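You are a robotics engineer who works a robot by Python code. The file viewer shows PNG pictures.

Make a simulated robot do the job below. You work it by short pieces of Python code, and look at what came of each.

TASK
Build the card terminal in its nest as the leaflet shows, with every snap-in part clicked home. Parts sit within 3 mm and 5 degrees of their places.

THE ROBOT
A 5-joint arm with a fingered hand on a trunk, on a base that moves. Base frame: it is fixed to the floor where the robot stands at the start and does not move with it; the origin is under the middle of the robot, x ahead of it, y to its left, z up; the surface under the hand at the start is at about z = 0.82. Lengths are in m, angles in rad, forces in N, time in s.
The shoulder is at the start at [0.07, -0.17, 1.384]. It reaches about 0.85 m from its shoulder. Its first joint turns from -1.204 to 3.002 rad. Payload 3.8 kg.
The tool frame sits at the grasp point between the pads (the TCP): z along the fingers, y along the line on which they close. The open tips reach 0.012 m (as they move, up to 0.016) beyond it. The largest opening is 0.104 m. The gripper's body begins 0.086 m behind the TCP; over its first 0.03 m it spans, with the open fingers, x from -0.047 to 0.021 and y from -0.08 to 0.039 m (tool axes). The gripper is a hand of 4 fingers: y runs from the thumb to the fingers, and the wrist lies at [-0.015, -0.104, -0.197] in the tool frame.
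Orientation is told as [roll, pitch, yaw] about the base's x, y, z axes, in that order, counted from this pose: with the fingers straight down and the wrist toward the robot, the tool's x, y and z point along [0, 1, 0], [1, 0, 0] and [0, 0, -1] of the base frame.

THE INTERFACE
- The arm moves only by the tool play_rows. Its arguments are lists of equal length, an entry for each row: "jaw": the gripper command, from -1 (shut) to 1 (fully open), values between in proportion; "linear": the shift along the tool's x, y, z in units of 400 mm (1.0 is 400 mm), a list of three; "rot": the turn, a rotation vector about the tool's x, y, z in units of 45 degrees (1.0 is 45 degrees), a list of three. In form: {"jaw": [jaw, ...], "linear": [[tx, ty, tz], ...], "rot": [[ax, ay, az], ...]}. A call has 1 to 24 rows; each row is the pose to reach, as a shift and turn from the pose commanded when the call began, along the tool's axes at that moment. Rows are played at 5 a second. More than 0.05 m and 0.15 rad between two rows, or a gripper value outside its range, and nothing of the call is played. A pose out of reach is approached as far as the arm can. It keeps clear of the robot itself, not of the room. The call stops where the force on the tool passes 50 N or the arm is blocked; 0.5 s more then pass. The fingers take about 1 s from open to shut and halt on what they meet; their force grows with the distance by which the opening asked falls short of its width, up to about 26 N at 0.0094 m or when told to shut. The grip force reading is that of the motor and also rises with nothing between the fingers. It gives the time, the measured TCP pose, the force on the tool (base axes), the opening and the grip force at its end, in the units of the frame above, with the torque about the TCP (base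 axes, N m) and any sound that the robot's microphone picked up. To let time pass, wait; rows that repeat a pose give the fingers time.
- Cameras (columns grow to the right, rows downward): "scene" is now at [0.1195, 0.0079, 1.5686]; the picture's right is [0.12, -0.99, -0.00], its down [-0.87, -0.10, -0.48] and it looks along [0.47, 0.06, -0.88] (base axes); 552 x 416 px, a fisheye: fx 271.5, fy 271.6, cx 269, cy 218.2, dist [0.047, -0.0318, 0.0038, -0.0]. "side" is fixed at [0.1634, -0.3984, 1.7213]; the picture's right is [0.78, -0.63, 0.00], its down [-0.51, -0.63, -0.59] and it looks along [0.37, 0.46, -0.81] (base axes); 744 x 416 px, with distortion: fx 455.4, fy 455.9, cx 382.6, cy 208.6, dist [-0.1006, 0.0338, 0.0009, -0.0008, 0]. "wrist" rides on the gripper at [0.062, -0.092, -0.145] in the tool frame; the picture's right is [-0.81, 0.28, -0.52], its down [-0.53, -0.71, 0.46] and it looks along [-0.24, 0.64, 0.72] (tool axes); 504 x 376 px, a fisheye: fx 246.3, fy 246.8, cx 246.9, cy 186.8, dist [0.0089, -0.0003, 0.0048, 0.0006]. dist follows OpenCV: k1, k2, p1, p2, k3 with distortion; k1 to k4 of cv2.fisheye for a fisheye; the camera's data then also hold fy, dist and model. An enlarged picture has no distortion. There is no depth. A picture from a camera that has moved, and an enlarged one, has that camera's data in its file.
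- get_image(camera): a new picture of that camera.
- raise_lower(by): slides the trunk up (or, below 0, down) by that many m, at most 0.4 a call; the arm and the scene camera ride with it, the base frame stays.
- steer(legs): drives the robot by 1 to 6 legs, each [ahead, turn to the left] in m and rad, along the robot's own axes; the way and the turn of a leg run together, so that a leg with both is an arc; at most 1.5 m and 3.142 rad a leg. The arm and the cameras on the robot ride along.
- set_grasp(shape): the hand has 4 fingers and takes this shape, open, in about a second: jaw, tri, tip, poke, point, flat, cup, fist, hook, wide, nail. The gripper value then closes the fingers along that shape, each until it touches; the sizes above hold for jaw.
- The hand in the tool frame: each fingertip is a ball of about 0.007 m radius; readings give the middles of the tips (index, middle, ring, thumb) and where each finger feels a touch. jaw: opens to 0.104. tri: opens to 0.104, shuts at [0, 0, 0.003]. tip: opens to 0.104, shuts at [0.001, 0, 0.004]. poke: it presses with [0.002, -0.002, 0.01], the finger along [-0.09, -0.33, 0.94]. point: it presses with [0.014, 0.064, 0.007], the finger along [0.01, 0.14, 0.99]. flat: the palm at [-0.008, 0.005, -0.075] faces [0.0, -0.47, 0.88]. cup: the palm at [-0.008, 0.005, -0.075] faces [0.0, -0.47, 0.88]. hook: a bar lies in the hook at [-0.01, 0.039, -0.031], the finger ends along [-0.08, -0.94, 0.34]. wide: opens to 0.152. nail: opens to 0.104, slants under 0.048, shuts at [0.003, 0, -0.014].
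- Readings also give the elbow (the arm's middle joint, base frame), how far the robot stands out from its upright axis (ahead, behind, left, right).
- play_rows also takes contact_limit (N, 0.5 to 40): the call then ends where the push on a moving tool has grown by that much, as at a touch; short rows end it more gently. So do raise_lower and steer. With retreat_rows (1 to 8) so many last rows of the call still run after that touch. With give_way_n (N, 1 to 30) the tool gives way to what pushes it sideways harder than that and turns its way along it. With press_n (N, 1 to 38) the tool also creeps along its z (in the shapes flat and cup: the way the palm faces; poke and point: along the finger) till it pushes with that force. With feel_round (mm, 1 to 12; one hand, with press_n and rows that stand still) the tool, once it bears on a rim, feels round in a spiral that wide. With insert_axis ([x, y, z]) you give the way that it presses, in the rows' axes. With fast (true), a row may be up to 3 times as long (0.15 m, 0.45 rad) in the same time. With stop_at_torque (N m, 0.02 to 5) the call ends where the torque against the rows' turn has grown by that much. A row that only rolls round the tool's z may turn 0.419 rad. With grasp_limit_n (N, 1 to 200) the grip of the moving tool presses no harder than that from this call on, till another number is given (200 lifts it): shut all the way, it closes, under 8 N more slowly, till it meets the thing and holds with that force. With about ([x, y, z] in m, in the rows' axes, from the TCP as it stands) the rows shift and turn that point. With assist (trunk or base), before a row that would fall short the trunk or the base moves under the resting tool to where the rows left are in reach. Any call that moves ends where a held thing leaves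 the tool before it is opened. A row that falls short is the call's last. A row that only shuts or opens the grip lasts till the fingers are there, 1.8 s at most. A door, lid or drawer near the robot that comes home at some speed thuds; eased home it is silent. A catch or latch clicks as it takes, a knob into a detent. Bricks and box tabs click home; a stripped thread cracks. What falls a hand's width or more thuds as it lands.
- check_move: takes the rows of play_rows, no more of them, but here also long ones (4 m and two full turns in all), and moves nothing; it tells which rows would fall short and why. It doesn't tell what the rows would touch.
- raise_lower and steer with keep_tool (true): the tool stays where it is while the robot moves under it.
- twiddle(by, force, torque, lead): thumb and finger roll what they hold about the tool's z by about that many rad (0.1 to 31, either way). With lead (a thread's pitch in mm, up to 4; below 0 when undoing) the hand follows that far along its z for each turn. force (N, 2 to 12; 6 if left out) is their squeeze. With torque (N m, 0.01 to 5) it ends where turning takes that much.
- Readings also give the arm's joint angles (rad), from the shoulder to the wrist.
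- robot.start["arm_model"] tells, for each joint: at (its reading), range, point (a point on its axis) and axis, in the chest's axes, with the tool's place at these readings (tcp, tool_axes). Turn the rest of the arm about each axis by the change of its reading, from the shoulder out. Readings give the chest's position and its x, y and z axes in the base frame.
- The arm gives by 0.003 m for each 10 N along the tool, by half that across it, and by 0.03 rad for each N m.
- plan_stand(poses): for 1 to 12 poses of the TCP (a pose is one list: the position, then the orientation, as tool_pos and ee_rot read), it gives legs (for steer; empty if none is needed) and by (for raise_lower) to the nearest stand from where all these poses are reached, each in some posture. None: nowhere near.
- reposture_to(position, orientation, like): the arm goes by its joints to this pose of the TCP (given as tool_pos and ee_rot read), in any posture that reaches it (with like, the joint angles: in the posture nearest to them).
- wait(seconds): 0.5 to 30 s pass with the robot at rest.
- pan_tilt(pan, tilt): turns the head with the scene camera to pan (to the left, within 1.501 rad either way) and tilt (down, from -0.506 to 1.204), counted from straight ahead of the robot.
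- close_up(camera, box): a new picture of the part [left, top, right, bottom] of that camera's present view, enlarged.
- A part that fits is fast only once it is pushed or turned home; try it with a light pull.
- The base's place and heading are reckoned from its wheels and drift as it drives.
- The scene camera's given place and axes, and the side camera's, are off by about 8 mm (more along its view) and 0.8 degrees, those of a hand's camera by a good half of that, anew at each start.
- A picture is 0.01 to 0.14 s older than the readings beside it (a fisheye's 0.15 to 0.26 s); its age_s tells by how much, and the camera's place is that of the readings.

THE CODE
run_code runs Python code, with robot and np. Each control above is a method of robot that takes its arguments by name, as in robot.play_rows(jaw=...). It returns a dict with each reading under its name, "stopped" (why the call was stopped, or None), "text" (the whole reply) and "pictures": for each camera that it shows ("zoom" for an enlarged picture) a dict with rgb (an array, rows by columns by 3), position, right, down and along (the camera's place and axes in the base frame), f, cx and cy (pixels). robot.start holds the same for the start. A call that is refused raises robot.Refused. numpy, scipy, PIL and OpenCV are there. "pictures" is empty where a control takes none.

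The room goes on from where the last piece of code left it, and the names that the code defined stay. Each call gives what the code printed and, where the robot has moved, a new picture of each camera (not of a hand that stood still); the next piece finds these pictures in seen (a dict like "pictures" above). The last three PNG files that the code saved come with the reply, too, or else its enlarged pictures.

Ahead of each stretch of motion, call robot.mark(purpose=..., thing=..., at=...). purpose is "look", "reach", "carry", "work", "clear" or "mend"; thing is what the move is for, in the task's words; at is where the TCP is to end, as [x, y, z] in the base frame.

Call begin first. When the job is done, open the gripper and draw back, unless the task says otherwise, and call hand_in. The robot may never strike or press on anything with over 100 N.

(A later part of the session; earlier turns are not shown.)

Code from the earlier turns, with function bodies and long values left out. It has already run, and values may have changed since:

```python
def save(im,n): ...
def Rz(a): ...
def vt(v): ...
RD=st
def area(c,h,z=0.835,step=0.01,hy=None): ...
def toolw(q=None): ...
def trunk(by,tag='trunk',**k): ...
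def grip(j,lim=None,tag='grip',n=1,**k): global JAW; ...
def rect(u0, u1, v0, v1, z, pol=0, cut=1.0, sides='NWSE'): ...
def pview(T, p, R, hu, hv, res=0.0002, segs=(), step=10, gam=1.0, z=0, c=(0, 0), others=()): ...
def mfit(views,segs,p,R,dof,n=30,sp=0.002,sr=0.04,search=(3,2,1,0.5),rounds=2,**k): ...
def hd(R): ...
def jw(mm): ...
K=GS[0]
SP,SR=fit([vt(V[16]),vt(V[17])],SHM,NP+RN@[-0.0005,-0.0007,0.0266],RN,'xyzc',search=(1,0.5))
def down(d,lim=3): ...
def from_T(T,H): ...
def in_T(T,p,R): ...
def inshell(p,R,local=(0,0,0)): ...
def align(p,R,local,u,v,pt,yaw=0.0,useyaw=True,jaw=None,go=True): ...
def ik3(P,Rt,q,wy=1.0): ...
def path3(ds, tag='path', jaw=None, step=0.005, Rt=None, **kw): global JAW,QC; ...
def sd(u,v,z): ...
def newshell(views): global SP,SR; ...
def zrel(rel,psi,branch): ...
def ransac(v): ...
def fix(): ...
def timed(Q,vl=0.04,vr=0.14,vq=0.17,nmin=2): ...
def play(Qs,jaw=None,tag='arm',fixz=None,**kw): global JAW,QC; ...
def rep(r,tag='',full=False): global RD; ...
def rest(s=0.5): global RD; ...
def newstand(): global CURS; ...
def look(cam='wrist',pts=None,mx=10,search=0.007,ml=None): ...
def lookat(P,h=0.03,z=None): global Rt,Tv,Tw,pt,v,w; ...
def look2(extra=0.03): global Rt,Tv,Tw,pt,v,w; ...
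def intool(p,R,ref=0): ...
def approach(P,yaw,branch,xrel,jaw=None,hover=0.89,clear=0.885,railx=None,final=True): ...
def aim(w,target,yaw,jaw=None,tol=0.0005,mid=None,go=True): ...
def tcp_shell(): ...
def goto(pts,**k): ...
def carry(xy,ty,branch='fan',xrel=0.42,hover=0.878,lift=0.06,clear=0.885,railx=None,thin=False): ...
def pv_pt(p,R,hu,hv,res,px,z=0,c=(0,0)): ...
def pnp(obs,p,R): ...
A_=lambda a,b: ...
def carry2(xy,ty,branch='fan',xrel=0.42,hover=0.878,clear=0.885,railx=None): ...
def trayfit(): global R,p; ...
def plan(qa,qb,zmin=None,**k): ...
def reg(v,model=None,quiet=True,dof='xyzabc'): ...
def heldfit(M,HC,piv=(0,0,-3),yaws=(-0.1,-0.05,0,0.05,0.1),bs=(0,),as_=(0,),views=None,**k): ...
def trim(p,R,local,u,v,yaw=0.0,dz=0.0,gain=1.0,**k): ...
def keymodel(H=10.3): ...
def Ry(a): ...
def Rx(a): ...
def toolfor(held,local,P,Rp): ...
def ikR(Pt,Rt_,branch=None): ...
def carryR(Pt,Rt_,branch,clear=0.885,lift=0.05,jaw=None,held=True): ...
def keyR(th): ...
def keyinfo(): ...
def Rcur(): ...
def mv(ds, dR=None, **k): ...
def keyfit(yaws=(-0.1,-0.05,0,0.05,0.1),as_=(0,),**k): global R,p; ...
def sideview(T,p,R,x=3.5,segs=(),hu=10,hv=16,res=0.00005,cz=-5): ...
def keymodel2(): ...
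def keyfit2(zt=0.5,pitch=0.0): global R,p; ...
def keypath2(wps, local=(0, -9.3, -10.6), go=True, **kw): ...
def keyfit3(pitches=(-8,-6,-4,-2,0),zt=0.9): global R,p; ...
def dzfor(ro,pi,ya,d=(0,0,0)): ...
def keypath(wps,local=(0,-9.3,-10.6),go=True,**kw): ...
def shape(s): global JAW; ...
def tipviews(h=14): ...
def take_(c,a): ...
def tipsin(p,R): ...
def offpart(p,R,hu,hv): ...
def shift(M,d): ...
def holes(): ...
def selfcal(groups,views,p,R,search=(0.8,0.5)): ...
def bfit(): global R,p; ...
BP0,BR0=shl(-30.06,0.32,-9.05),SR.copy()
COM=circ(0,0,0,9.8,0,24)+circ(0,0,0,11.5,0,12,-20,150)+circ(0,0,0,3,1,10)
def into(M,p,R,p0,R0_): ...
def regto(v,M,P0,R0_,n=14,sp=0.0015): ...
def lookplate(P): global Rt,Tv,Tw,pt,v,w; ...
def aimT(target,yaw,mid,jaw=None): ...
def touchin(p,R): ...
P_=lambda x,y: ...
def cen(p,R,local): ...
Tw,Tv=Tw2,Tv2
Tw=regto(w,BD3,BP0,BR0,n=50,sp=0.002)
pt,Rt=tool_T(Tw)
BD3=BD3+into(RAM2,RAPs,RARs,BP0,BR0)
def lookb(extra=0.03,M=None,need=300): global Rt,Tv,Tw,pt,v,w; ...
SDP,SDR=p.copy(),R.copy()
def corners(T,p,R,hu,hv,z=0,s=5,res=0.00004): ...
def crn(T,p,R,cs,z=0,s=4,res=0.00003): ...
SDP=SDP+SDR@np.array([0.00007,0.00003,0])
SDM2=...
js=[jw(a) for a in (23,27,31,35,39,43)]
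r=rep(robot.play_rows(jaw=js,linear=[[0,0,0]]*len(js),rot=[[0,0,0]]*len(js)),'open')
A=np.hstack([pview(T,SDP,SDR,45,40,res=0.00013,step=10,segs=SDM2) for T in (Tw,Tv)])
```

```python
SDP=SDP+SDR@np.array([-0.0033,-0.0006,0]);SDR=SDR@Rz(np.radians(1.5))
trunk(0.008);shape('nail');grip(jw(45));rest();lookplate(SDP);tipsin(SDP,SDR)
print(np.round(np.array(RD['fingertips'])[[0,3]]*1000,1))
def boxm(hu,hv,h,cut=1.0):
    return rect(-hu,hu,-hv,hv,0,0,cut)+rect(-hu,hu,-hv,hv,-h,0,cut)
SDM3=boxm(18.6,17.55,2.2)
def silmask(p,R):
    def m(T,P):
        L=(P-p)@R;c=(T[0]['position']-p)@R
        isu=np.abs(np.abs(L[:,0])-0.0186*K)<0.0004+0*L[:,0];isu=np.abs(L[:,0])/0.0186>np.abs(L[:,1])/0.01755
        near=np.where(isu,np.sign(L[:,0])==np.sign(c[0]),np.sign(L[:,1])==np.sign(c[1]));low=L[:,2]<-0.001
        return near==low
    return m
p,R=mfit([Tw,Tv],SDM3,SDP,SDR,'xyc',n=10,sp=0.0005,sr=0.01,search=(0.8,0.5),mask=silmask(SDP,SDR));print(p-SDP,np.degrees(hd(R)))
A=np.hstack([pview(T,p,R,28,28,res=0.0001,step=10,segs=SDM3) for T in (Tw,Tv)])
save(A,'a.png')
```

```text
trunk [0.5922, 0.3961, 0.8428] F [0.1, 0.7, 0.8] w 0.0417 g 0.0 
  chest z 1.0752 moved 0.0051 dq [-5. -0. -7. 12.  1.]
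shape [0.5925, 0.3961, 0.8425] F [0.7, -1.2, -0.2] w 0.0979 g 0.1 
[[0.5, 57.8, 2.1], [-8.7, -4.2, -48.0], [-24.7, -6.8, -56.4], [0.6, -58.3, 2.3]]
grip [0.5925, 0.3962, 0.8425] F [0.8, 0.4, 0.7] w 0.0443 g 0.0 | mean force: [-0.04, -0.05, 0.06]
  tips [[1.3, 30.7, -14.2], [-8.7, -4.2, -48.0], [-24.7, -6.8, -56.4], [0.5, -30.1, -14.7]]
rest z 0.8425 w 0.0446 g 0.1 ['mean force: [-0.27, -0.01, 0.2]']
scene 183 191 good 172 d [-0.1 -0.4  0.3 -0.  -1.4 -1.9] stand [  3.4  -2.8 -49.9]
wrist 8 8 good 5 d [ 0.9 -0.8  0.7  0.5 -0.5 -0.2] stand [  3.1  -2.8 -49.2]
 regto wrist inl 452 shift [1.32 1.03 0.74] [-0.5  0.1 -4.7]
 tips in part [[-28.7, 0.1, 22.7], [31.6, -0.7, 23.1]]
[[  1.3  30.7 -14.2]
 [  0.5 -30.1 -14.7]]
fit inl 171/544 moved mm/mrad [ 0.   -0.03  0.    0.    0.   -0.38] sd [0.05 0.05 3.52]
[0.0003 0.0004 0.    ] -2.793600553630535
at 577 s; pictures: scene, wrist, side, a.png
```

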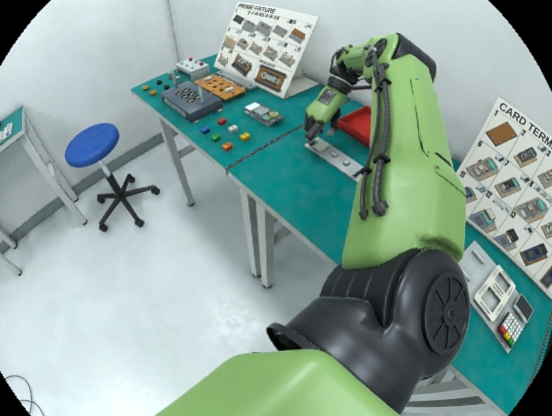

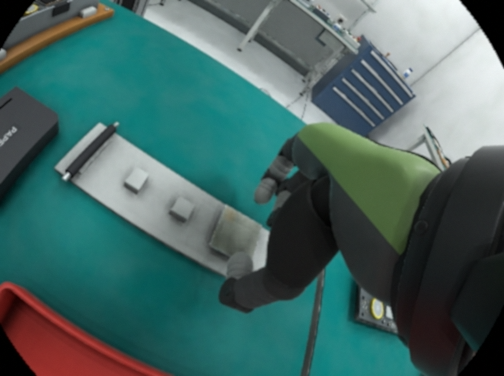

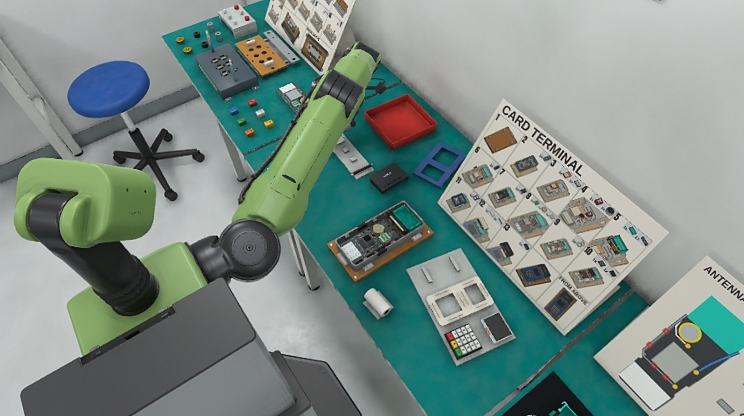

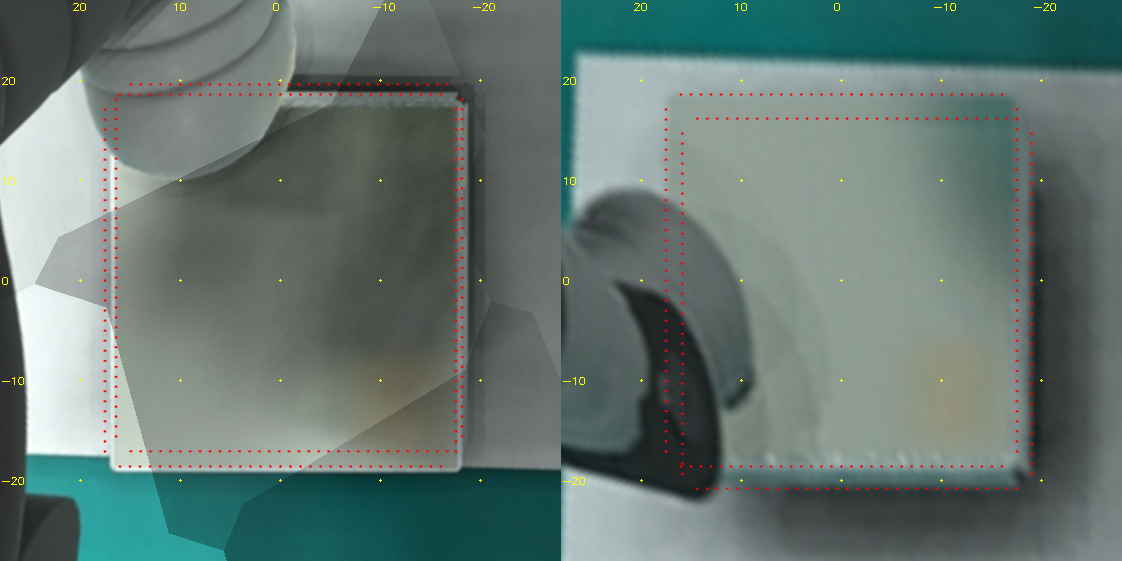

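```python
SDP=p+R@np.array([-0.0006,-0.00055,0]);SDR=R.copy()
robot.mark(purpose='reach',thing='shield can',at=[float(x) for x in SDP])
z=aimT(SDP,hd(SDR)+np.pi,(1.2,0.2,-14.45));zt=SDP[2]+0.0055
print(z,zt)
r=down(z-zt,2.5);rest();lookplate(SDP)
tipsin(SDP,SDR);print(np.round(np.array(RD['fingertips'])[[0,3]]*1000,1))
save(np.hstack([pview(T,SDP,SDR,35,30,res=0.00012,segs=SDM3) for T in (Tw,Tv)]),'a.png')
```

```text
nudge [-1.84  0.57] yaw 1.66 dz 0.59
nudge [0.5912, 0.3968, 0.8436] F [-1.0, -0.2, -0.2] w 0.0446 g 0.1 
  dq [-5.  1. -6. 12. -2.]
0.8578187067093351 0.8396586013505045
trunk [0.5919, 0.3969, 0.8256] F [0.2, 0.4, 0.1] w 0.0446 g 0.0 
  chest z 1.0576 moved -0.0174 dq [-7.  1. -8. 10. -2.]
rest z 0.8257 w 0.0446 g 0.0 ['mean force: [-0.05, 0.19, -0.09]']
scene 175 182 good 168 d [ 0.2 -0.1  0.1 -0.  -1.4 -2. ] stand [  3.2  -2.7 -50. ]
wrist 4 4 good 3 d [ 0.6  0.1  0.2  0.8 -0.6 -0.6] stand [  3.1  -2.6 -49.4]
 regto wrist inl 450 shift [1.36 1.72 1.47] [-0.4  0.1 -2.5]
 tips in part [[-30.2, 0.1, 6.7], [30.1, 1.0, 7.1]]
[[  1.3  30.7 -14.2]
 [  0.5 -30.1 -14.7]]
at 580 s; pictures: scene, wrist, side, a.png
```

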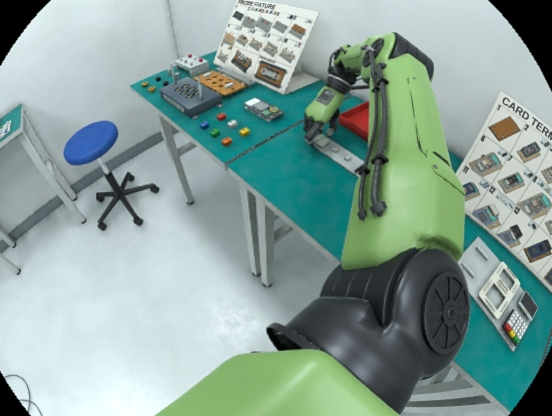

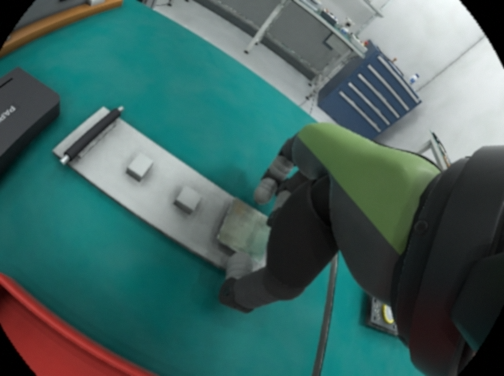

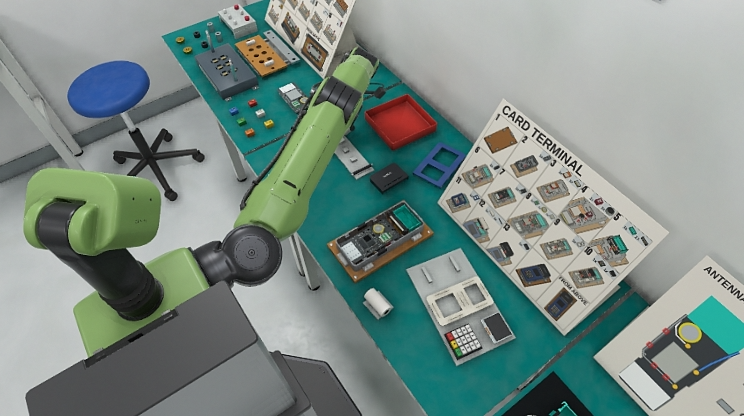

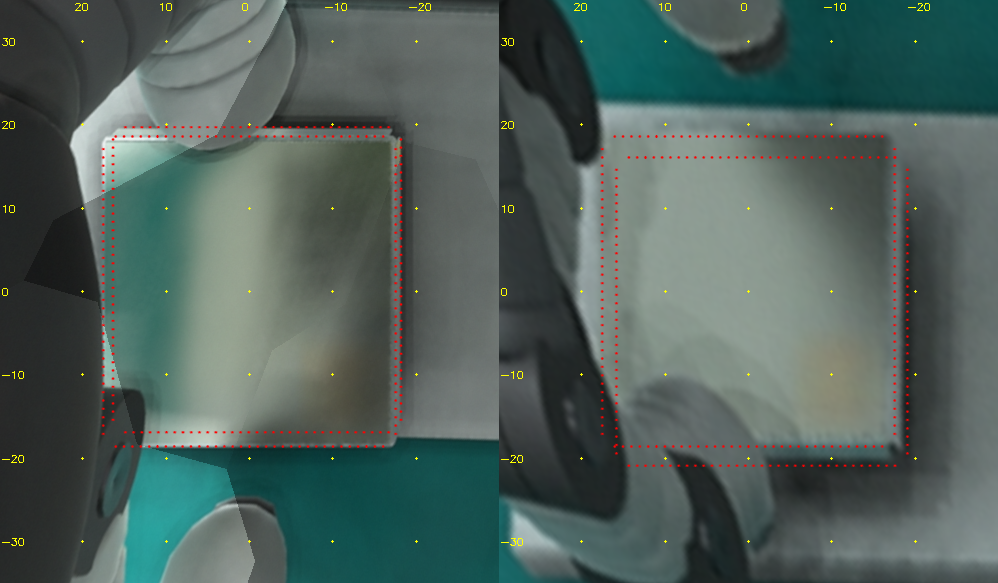

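```python
mv([(0,-0.4,-1.4)])
grip(-1,6);rest();lookplate(SDP)
tipsin(SDP,SDR);print(np.round(np.array(RD['fingertips'])[[0,3]]*1000,1))
if RD.get('touch'): touchin(SDP,SDR)
save(np.hstack([pview(T,SDP,SDR,35,30,res=0.00012,segs=SDM3) for T in (Tw,Tv)]),'a.png')
```

```text
tilt max 0.0 1 rows
path [0.5909, 0.3957, 0.8233] F [0.7, 0.2, 0.4] w 0.0446 g 0.2 
  dq [-6.  0. -3.  6. -2.] chest z 1.0577
grip [0.591, 0.3958, 0.8235] F [-0.4, -0.2, 0.9] w 0.0318 g 4.8 | mean force: [0.11, -0.02, 0.06] | touch: [[0.0014, 0.0183, -0.0084], -, -, [0.0031, -0.0203, -0.0091]]
  tips [[1.4, 21.5, -14.0], [-7.7, -3.7, -50.0], [-25.1, -7.0, -58.9], [1.4, -25.1, -15.3]]
rest z 0.8238 w 0.03 g 5.1 ['mean force: [0.37, 0.23, 1.09]', 'touch: [[0.0009, 0.0176, -0.0081], -, -, [0.0033, -0.0196, -0.008]]']
scene 176 183 good 168 d [-0.1 -0.1  0.1 -0.  -1.4 -2. ] stand [  3.4  -2.6 -50. ]
wrist 6 6 good 4 d [ 0.4 -1.3 -1.8  0.1 -0.5 -0.3] stand [  3.3  -3.1 -48.2]
 regto wrist inl 503 shift [0.94 1.04 0.71] [-0.4  0.  -1.6]
 tips in part [[-21.7, -0.7, 4.7], [24.6, -0.7, 5.9]]
[[  1.4  21.5 -14. ]
 [  1.4 -25.1 -15.3]]
 touches in part [[-17.8, -0.3, -1.1], None, None, [19.1, -2.6, -1.3]]
at 582 s; pictures: scene, wrist, side, a.png
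```

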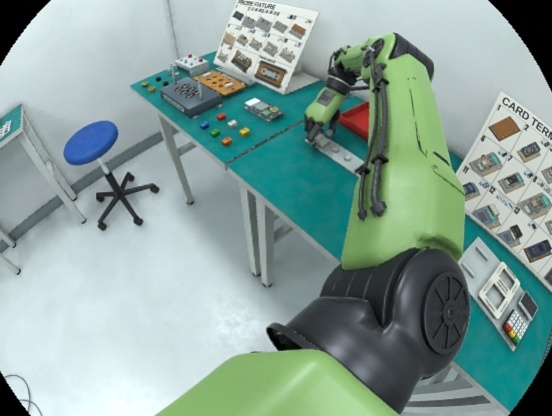

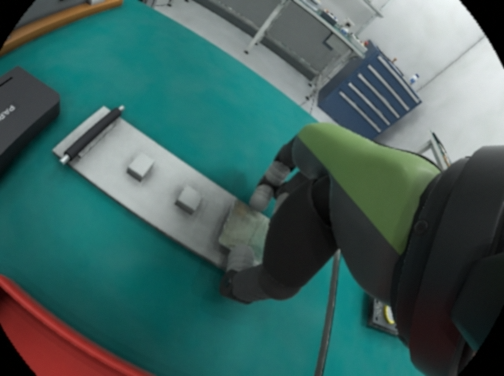

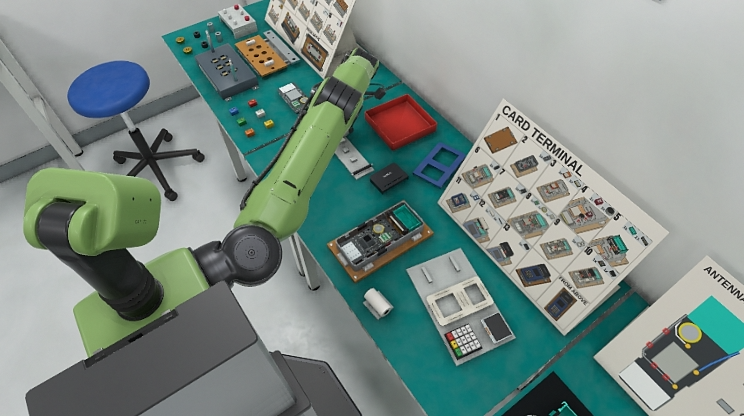

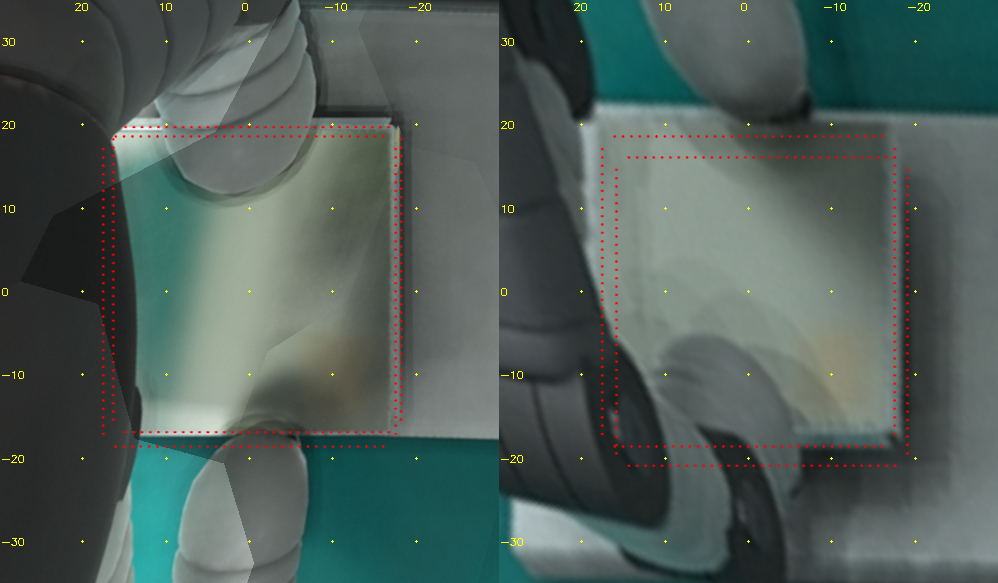

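```python
p1=SDP+SDR@np.array([0.0014,0.0002,0]);p,R=mfit([Tw,Tv],SDM3,p1,SDR,'xyc',n=10,sp=0.0003,sr=0.01,search=(0.7,0.5),mask=silmask(p1,SDR));print((p-SDP)@SDR,np.degrees(hd(R)))
HC=in_T(Tw,p,R);offpart(SDP,np.eye(3),0.03,0.03)
tg=BP0+BR0@(np.array([-7.55,0.4,0])*K/1000);print(cen(tg,SR,(0,0,0)))
robot.mark(purpose='carry',thing='shield can',at=[float(tg[0]),float(tg[1]),float(SP[2]-0.014)])
r=trunk(0.03);r=rest()
a=area(toolw()[0]+[0,0,0.007],0.028,z=toolw()[0][2]+0.007);w=look('wrist',a,mx=6,ml=0);Tw=vt(w);p,R=from_T(Tw,HC);v=look('scene',a,mx=2,ml=3);Tv=vt(v)
save(np.hstack([pview(T,p,R,30,30,res=0.00012,segs=SDM3) for T in (Tw,Tv)]),'a.png')
```

```text
fit inl 107/544 moved mm/mrad [ 0.   -0.    0.    0.    0.   -0.26] sd [0.08 0.06 4.93]
[0.0013 0.0008 0.    ] -2.732005398558671
[-37.61   0.72  -9.05]
trunk [0.5908, 0.3966, 0.8522] F [0.8, 1.1, -0.2] w 0.03 g 5.2 | touch: [[0.0005, 0.018, -0.0086], -, -, [0.0045, -0.0197, -0.0081]]
  chest z 1.0885 moved 0.0307 dq [-6.  0. -4.  8. -2.]
rest z 0.8527 w 0.03 g 5.3 ['mean force: [-0.05, -0.16, 0.0]', 'touch: [[0.0002, 0.0184, -0.0084], -, -, [0.004, -0.0195, -0.0083]]']
wrist 14 12 good 5 d [ 1.4 -1.   1.6 -0.   0.   0. ] stand [  3.6  -3.1 -48. ]
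scene 108 147 good 142 d [ 1.5  0.7  0.5  0.1 -0.5 -1.3] stand [  3.2  -3.2 -48.6]
at 584 s; pictures: scene, wrist, side, a.png
```

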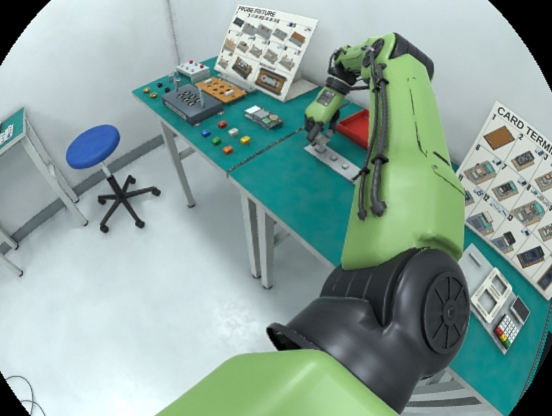

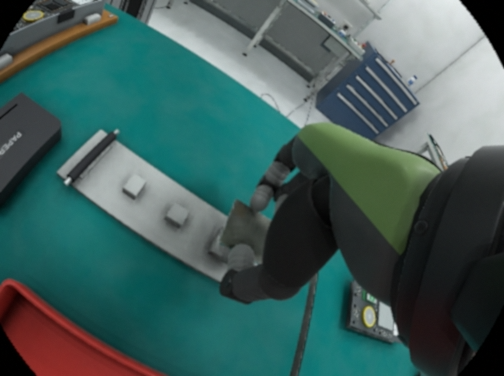

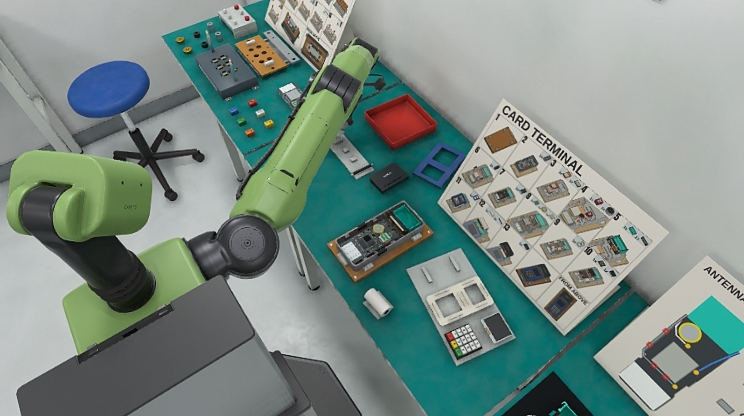

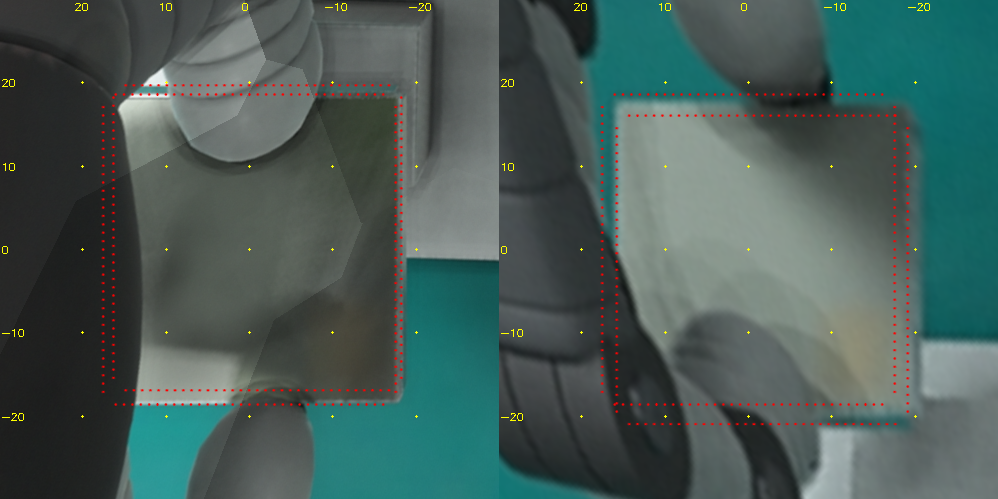

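```python
carry(tg,hd(SR)+np.pi,'fan',0.415,hover=0.866,lift=0.01,clear=0.874)
BD4=[s for s in BD3 if not (abs(s[0][0]-33.8)<8 and abs(s[0][1]-12.85)<8)]
COPs=SP+SR@(np.array([3.85,13.36,-5.2])*K/1000)
BD4=BD4+into(COM,COPs,SR,BP0,BR0)
lookb(M=BD4)
p0,R0h=from_T(Tw,HC);inshell(p0,R0h)
p,R=mfit([Tw,Tv],SDM3,p0,R0h,'xyzabc',n=15,sp=0.0005,sr=0.015,search=(1,0.5),mask=silmask(p0,R0h));inshell(p,R);tipsin(p,R)
A=np.hstack([pview(T,p,R,28,30,res=0.00012,segs=SDM3) for T in (Tw,Tv)])
B=np.hstack([pview(T,BP0,BR0,60,30,res=0.00012*2,z=0,segs=BD4) for T in (Tw,Tv)])
save(A,'a.png');save(B,'b.png')
```

```text
trunk [0.5911, 0.397, 0.9789] F [0.2, 0.5, 0.9] w 0.03 g 4.9 | touch: [[0.0002, 0.0179, -0.0072], -, -, [0.0034, -0.0202, -0.0074]]
  chest z 1.2148 moved 0.1264 dq [-6.  0. -3.  6. -2.]
rest z 0.9802 w 0.03 g 4.9 ['mean force: [-0.12, 0.32, 0.16]', 'touch: [[-0.0001, 0.0178, -0.0079], -, -, [0.0041, -0.0203, -0.0081]]']
drive -0.325 turn 0.000 lat -0.002
steer [0.5908, 0.0701, 0.9787] F [0.6, 0.0, 0.3] w 0.03 g 5.0 | touch: [[-0.0003, 0.0176, -0.0078], -, -, [0.004, -0.0204, -0.0077]]
  odo [0.0488, -0.3515, 1.567] chest [0.0524, -0.3476, 1.2138] q [-1.072, 2.138, 0.0, 0.778, 0.0, 1.592, 0.742]
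rest z 0.9795 w 0.03 g 4.6 ['mean force: [-0.01, 0.15, 0.07]', 'touch: [[0.0006, 0.0176, -0.008], -, -, [0.0042, -0.0202, -0.007]]']
fix 113 109 112 good 96 stand [  4.3   5.6 -51.7] chest [ 0.0386 -0.3466  1.216 ] heading 87.1
7 rows; min [ 0.4107 -0.5322 -0.339 ] max [ 0.4254 -0.4153 -0.241 ] tilt 0.0
goal rel [ 0.4107 -0.4153] psi 89.7 [-1.0392  2.1602  1.3827  0.9978  0.7755] z 0.877 zmin 0.877 slope [ 1.3585 -0.1178]
arm [0.4665, 0.0614, 0.8758] F [0.3, 1.2, 0.3] w 0.0299 g 5.1 | touch: [[0.0, 0.0179, -0.0084], -, -, [0.0038, -0.0198, -0.0081]]
  dq [-1.  2. -1.  7.  2.] chest z 1.216
rest z 0.8758 w 0.0299 g 5.3 ['mean force: [0.03, -0.33, -0.15]', 'touch: [[0.0001, 0.0182, -0.0082], -, -, [0.0041, -0.0204, -0.0088]]']
scene 100 97 good 86 d [ 0.2  0.4 -0.3 -0.  -0.5 -0.7] stand [  4.2   6.7 -52.1]
wrist 3 2 good 1 d [-0.3  0.2 -0.1  0.3  0.7 -0.2] stand [  4.8   7.2 -52. ]
 regto wrist inl 375 shift [ 0.68  3.29 -0.8 ] [ 0.  -0.  -2.2]
 regto scene inl 425 shift [-0.73  0.85 -0.36] [-0.   0.  -1.6]
 tips in shell [[-60.4, -4.1, 32.0], [-14.1, -3.3, 33.2]] tool yaw -179.75
 in shell [-36.75  -1.89  27.98] yaw 0.22 slope u,v -0.2 -0.1 deg
fit inl 142/544 moved mm/mrad [-0.   -0.   -0.   -0.34  0.22  0.03] sd [0.06 0.06 0.08 7.09 4.67 3.52]
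 in shell [-37.27  -2.09  27.64] yaw 1.03 slope u,v 0.5 -0.1 deg
 tips in part [[-23.1, -1.6, 4.5], [23.2, -1.7, 5.4]]
at 592 s; pictures: scene, wrist, side, a.png, b.png
```

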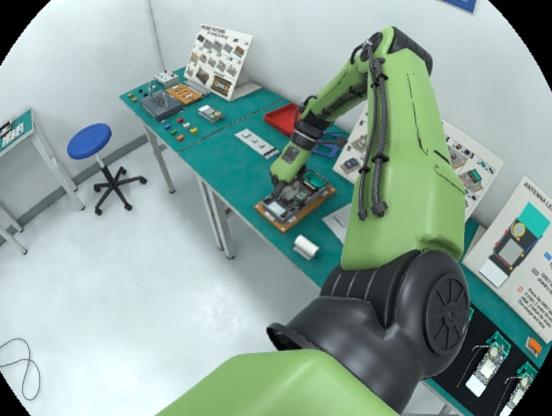

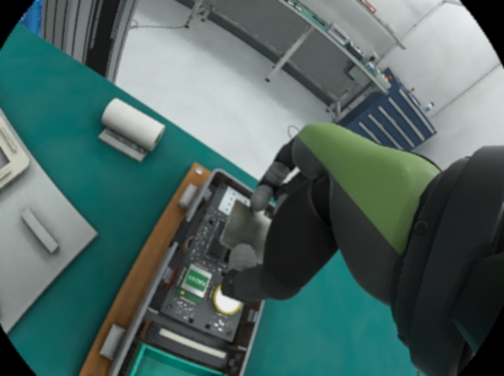

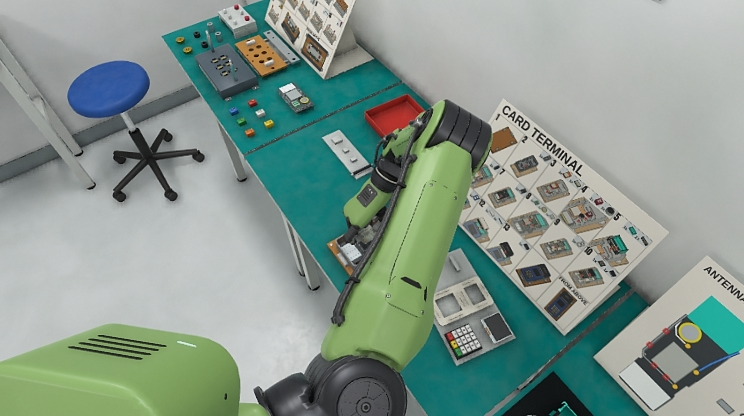

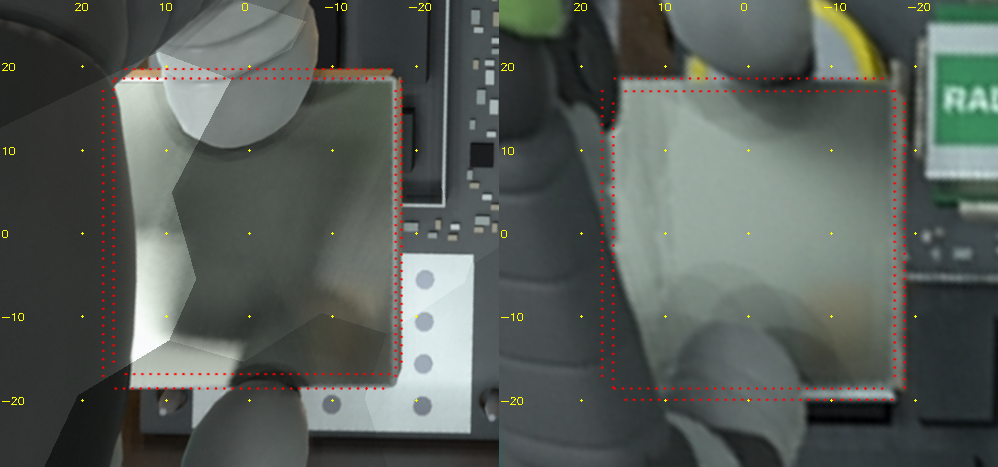

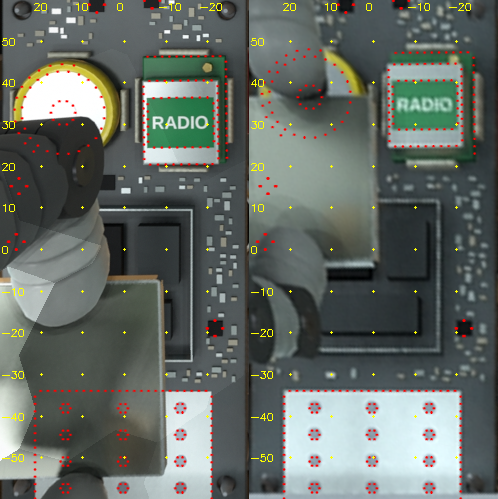

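```python
HC=in_T(Tw,p,R);by=np.degrees(hd(SR.T@BR0));print(by)
ST=cen(tg,SR,(0,0,0))
h=align(p,R,(0,0,0),ST[0],ST[1],pt,yaw=by)
r=down((h+1.0)/1000,2.5);rest();lookb(M=BD4)
p0,R0h=from_T(Tw,HC);inshell(p0,R0h)
p,R=mfit([Tw,Tv],SDM3,p0,R0h,'xyzabc',n=15,sp=0.0004,sr=0.015,search=(0.8,0.5),mask=silmask(p0,R0h));inshell(p,R);tipsin(p,R)
FEN=shift(rect(-17.9,17.9,-16.9,16.9,2.07),np.array([-7.55,0.4,0]))
A=np.hstack([pview(T,p,R,28,30,res=0.00011,segs=SDM3,others=[(FEN,BP0,BR0,(0,255,255))]) for T in (Tw,Tv)])
save(A,'a.png')
```

```text
-1.194745560599543e-16
nudge [-0.18  2.84] yaw -1.03 dz 3.46
nudge [0.4668, 0.062, 0.8782] F [-0.7, 0.2, -0.1] w 0.0299 g 5.2 | touch: [[0.0008, 0.0183, -0.0076], -, -, [0.0036, -0.0205, -0.0081]]
  dq [-2.  0. -3. 11.  2.]
 height in shell now 31.06
trunk [0.466, 0.0627, 0.8479] F [0.9, -0.1, 0.5] w 0.0299 g 4.9 | touch: [[-0.0004, 0.0181, -0.0081], -, -, [0.0038, -0.0199, -0.0072]]
  chest z 1.1852 moved -0.0308 dq [-2.  2.  1.  4.  0.]
rest z 0.8478 w 0.0299 g 5.1 ['mean force: [-0.1, 0.14, -0.11]', 'touch: [[0.0002, 0.0183, -0.0079], -, -, [0.0047, -0.0201, -0.0081]]']
scene 104 103 good 89 d [ 0.3  0.4 -0.3 -0.  -0.7 -1. ] stand [  4.1   6.6 -52.3]
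wrist 2 1 good 1 d [-0.   0.   0.   0.1  0.   0. ] stand [  4.1   6.7 -52.3]
 regto wrist inl 405 shift [-1.38  0.94 -0.92] [-0.  -0.  -1.6]
 regto scene inl 395 shift [-0.83  0.67 -0.34] [ 0.   0.1 -1.6]
 tips in shell [[-60.8, -1.1, 4.4], [-14.6, -1.1, 5.7]] tool yaw 179.25
 in shell [-37.72   0.56   0.07] yaw 0.03 slope u,v 0.6 -0.1 deg
fit inl 153/544 moved mm/mrad [-0.    0.   -0.    0.01 -0.18  0.16] sd [0.05 0.07 0.07 6.11 4.15 3.6 ]
 in shell [-37.64   0.54   0.21] yaw 0.15 slope u,v 0.8 0.0 deg
 tips in part [[-23.1, -1.6, 4.5], [23.1, -1.7, 5.2]]
at 596 s; pictures: scene, wrist, side, a.png
```

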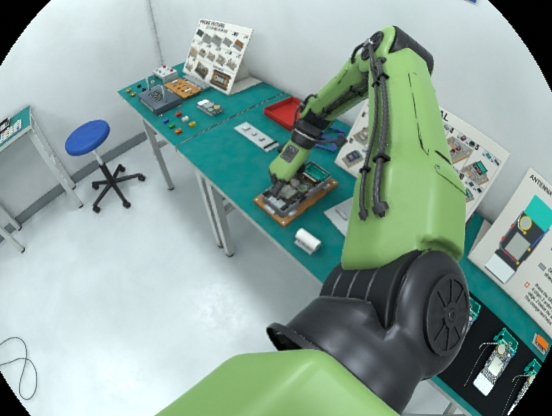

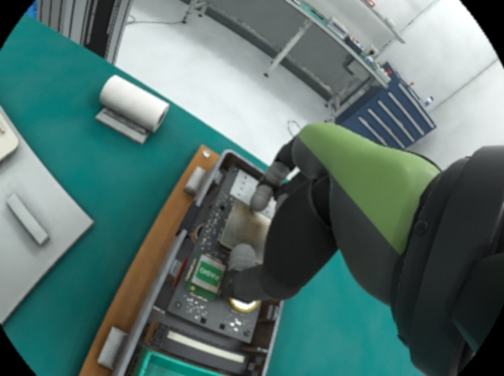

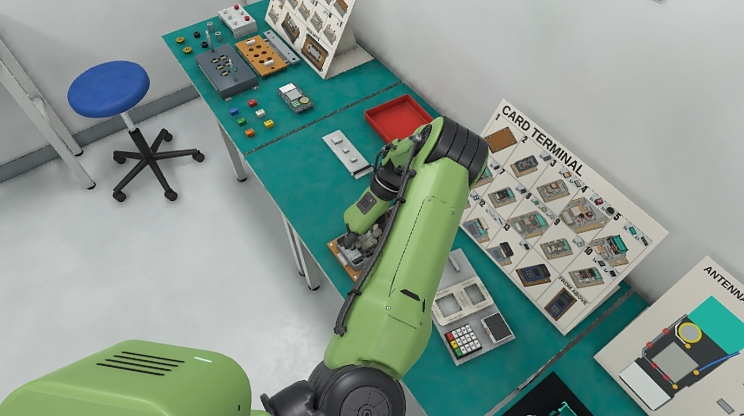

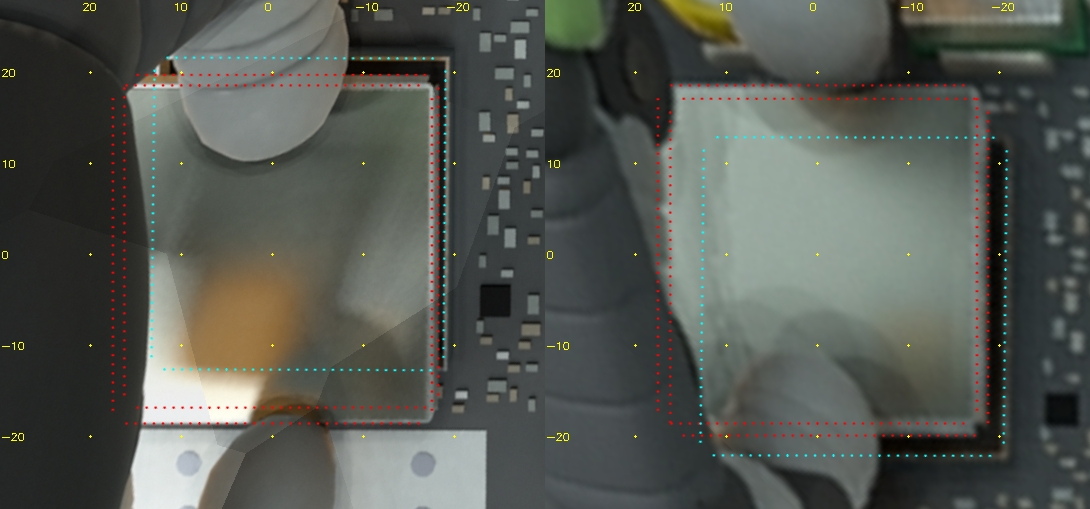

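```python
HC=in_T(Tw,p,R)
r=down(0.0085,3);rest();lookb(M=BD4)
p0,R0h=from_T(Tw,HC);inshell(p0,R0h)
p,R=mfit([Tw,Tv],SDM3,p0,R0h,'xyzabc',n=15,sp=0.0004,sr=0.015,search=(0.8,0.5),mask=silmask(p0,R0h));inshell(p,R);tipsin(p,R)
A=np.hstack([pview(T,p,R,28,30,res=0.00011,segs=SDM3,others=[(FEN,BP0,BR0,(0,255,255))]) for T in (Tw,Tv)])
save(A,'a.png')
```

```text
trunk [0.4667, 0.064, 0.8423] F [-0.1, 0.5, 0.8] w 0.0301 g 4.6 | touch: [[0.0013, 0.0186, -0.0085], -, -, [0.0033, -0.0199, -0.0091]] | stopped: contact
  chest z 1.1795 moved -0.0057 dq [-3.  2. -3.  8.  0.]
rest z 0.8425 w 0.0301 g 4.9 ['mean force: [0.21, 0.01, 0.45]', 'touch: [[0.001, 0.0188, -0.0076], -, -, [0.0041, -0.0195, -0.0092]]']
scene 105 104 good 89 d [ 0.2  0.1 -0.1 -0.  -0.8 -1.1] stand [  4.3   6.4 -52. ]
wrist 3 2 good 1 d [-0.3  0.1 -0.1  0.2  0.9 -0.2] stand [  5.1   6.9 -52. ]
 regto wrist inl 365 shift [ 0.69  3.24 -0.73] [ 0.1 -0.  -2.1]
 regto scene inl 363 shift [-0.57  0.82 -0.52] [ 0.   0.  -0.2]
 tips in shell [[-59.5, -1.3, -1.0], [-14.5, -0.4, 0.1]] tool yaw 179.32
 in shell [-37.46   0.29  -5.35] yaw 0.22 slope u,v 0.7 0.0 deg
fit inl 130/544 moved mm/mrad [-0.01  0.01 -0.01  1.48  0.   -0.4 ] sd [0.06 0.07 0.08 7.74 4.6  3.94]
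 in shell [-37.75   0.5   -5.46] yaw 0.05 slope u,v 0.9 0.2 deg
 tips in part [[-21.6, -1.8, 4.8], [23.3, -0.9, 5.2]]
at 597 s; pictures: scene, wrist, side, a.png
```

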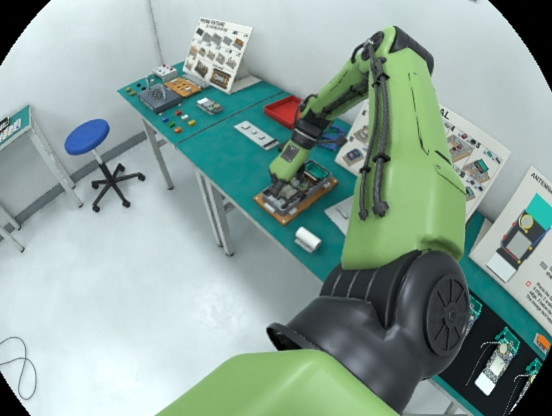

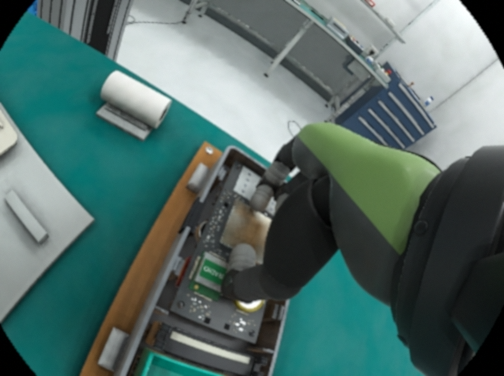

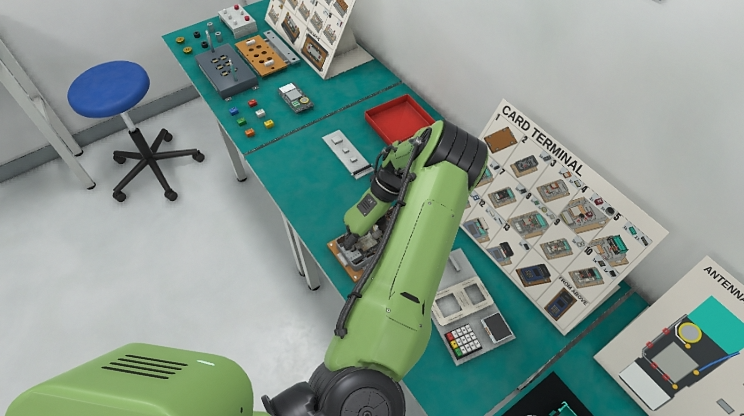

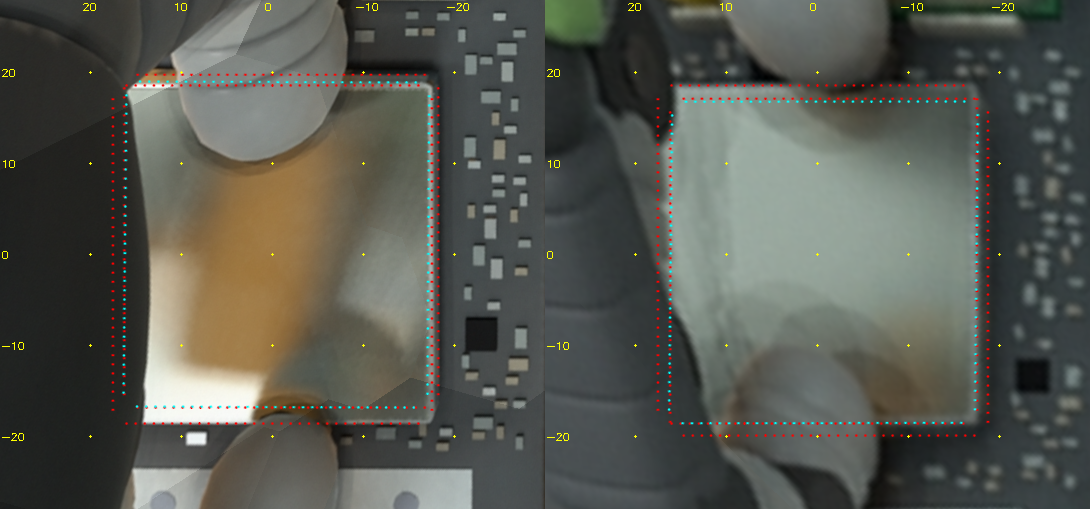

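```python
grip(jw(37));rest();lookb(M=BD4)
p0=SP+SR@(np.array([-37.7,0.5,-6.3])*K/1000);R0h=SR
p,R=mfit([Tw,Tv],SDM3,p0,R0h,'xyzabc',n=15,sp=0.0004,sr=0.015,search=(0.8,0.5),mask=silmask(p0,R0h));inshell(p,R);tipsin(p,R)
A=np.hstack([pview(T,p,R,28,30,res=0.00011,segs=SDM3) for T in (Tw,Tv)])
save(A,'a.png')
```

```text
grip [0.4662, 0.0637, 0.8426] F [-0.2, -0.3, -0.3] w 0.0372 g 0.0 | mean force: [0.29, -0.14, 0.23] | touch: [-, -, -, [0.0048, -0.0297, -0.0087]]
  tips [[0.7, 25.6, -14.4], [-7.6, -3.9, -48.6], [-24.4, -6.4, -55.4], [1.1, -27.2, -14.8]]
rest z 0.8426 w 0.0373 g 0.2 ['mean force: [0.16, 0.04, 0.5]', 'touch: [-, -, -, [0.0046, -0.0303, -0.0092]]']
scene 104 105 good 89 d [ 0.2  0.1 -0.  -0.  -0.8 -1.1] stand [  4.3   6.4 -52. ]
wrist 3 2 good 1 d [-0.3  0.1 -0.1  0.2  0.9 -0.2] stand [  5.1   6.9 -52. ]
 regto wrist inl 362 shift [ 1.42  2.93 -0.8 ] [ 0.1  0.  -2.1]
 regto scene inl 311 shift [ 0.35  0.62 -0.69] [ 0.  -0.   0.2]
 tips in shell [[-64.9, 0.5, 0.2], [-12.5, -0.5, 0.3]] tool yaw 179.32
fit inl 141/544 moved mm/mrad [-0.01  0.01 -0.    0.55 -0.63  0.3 ] sd [0.05 0.07 0.06 6.22 4.02 3.8 ]
 in shell [-37.96   0.18  -5.92] yaw 0.73 slope u,v 0.1 -2.0 deg
 tips in part [[-26.9, 0.5, 6.2], [25.5, -1.2, 6.1]]
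at 599 s; pictures: scene, wrist, side, a.png
```

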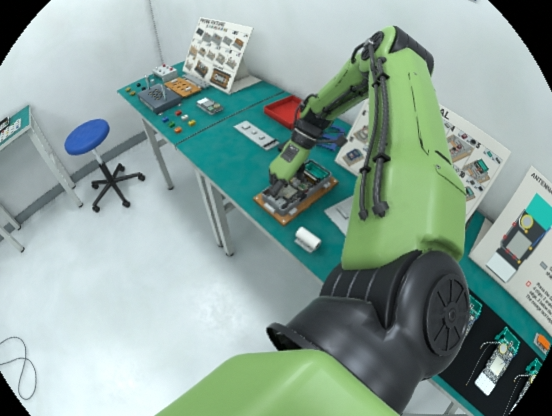

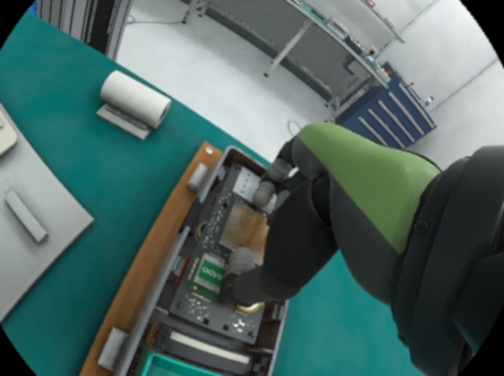

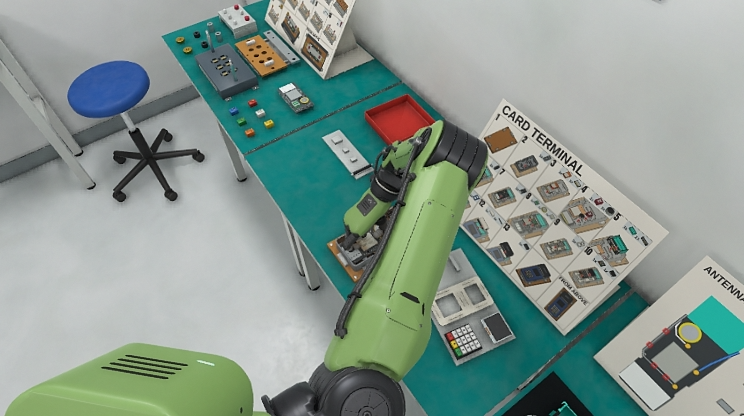

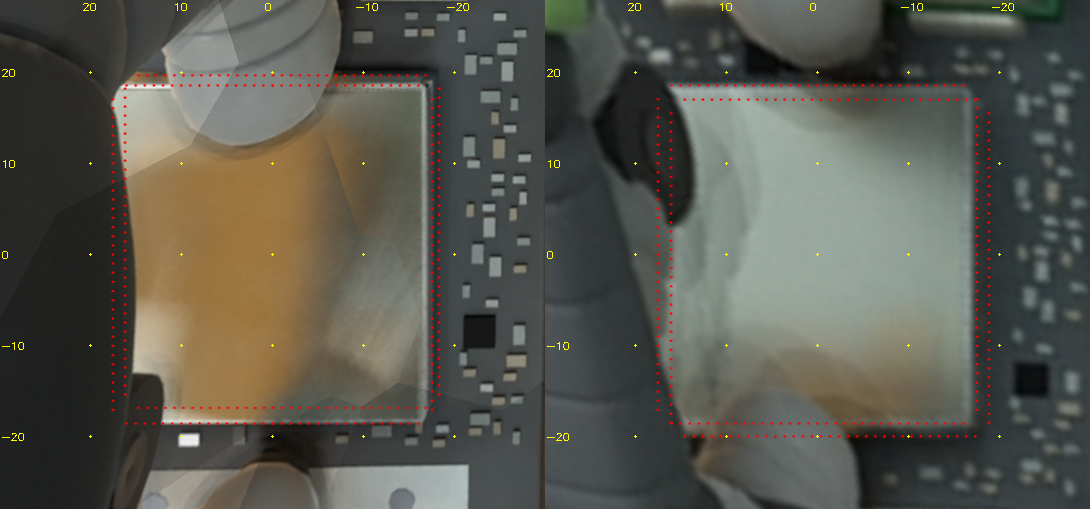

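```python
robot.mark(purpose='work',thing='shield can',at=[float(tg[0]),float(tg[1]),float(SP[2]-0.013)])
mv([(0.5,0.3,3.5),(0.5,0.3,7.0)],step=0.004)
grip(-1,9);rest();lookb(M=BD4)
p,R=mfit([Tw,Tv],SDM3,p0,R0h,'xyzabc',n=20,sp=0.0004,sr=0.02,search=(0.8,0.5),mask=silmask(p0,R0h));inshell(p,R);tipsin(p,R)
A=np.hstack([pview(T,p0,R0h,26,26,res=0.00009,segs=SDM3,step=5) for T in (Tw,Tv)])
save(A,'a.png')
```

```text
tilt max 1.3 2 rows
path [0.4669, 0.0627, 0.849] F [-0.7, 0.6, 0.8] w 0.0373 g 0.1 
  dq [ 2. -3.  4. -1. -0.] chest z 1.1794
grip [0.4668, 0.0628, 0.849] F [-0.8, -1.1, 0.6] w 0.0 g 5.9 | mean force: [0.03, 0.02, 0.06]
  tips [[3.9, 5.3, -12.6], [-8.4, -2.9, -47.1], [-24.4, -6.4, -55.4], [2.2, -6.8, -13.9]]
rest z 0.849 w 0.0 g 9.2 ['mean force: [-0.18, 0.14, -0.09]']
scene 102 104 good 88 d [ 0.2  0.1 -0.  -0.  -0.8 -1.2] stand [  4.3   6.4 -52.1]
wrist 3 2 good 1 d [-0.6  0.3 -0.1  0.5  1.1 -0. ] stand [  5.    7.3 -51.7]
 regto wrist inl 385 shift [ 0.6   2.72 -1.87] [-0.  -0.  -0.3]
 regto scene inl 383 shift [ 0.42  0.62 -0.73] [-0.  -0.1 -0.7]
 tips in shell [[-41.7, -2.2, 6.2], [-31.4, -0.6, 7.9]] tool yaw 179.18
fit inl 129/544 moved mm/mrad [ 0.01 -0.    0.02 -1.05 -0.4  -0.73] sd [0.09 0.07 0.11 6.37 6.41 4.81]
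 in shell [-37.96   0.41  -5.43] yaw 0.40 slope u,v 0.3 0.9 deg
 tips in part [[-3.7, -2.4, 11.7], [6.6, -0.9, 13.3]]
at 602 s; pictures: scene, wrist, side, a.png
```

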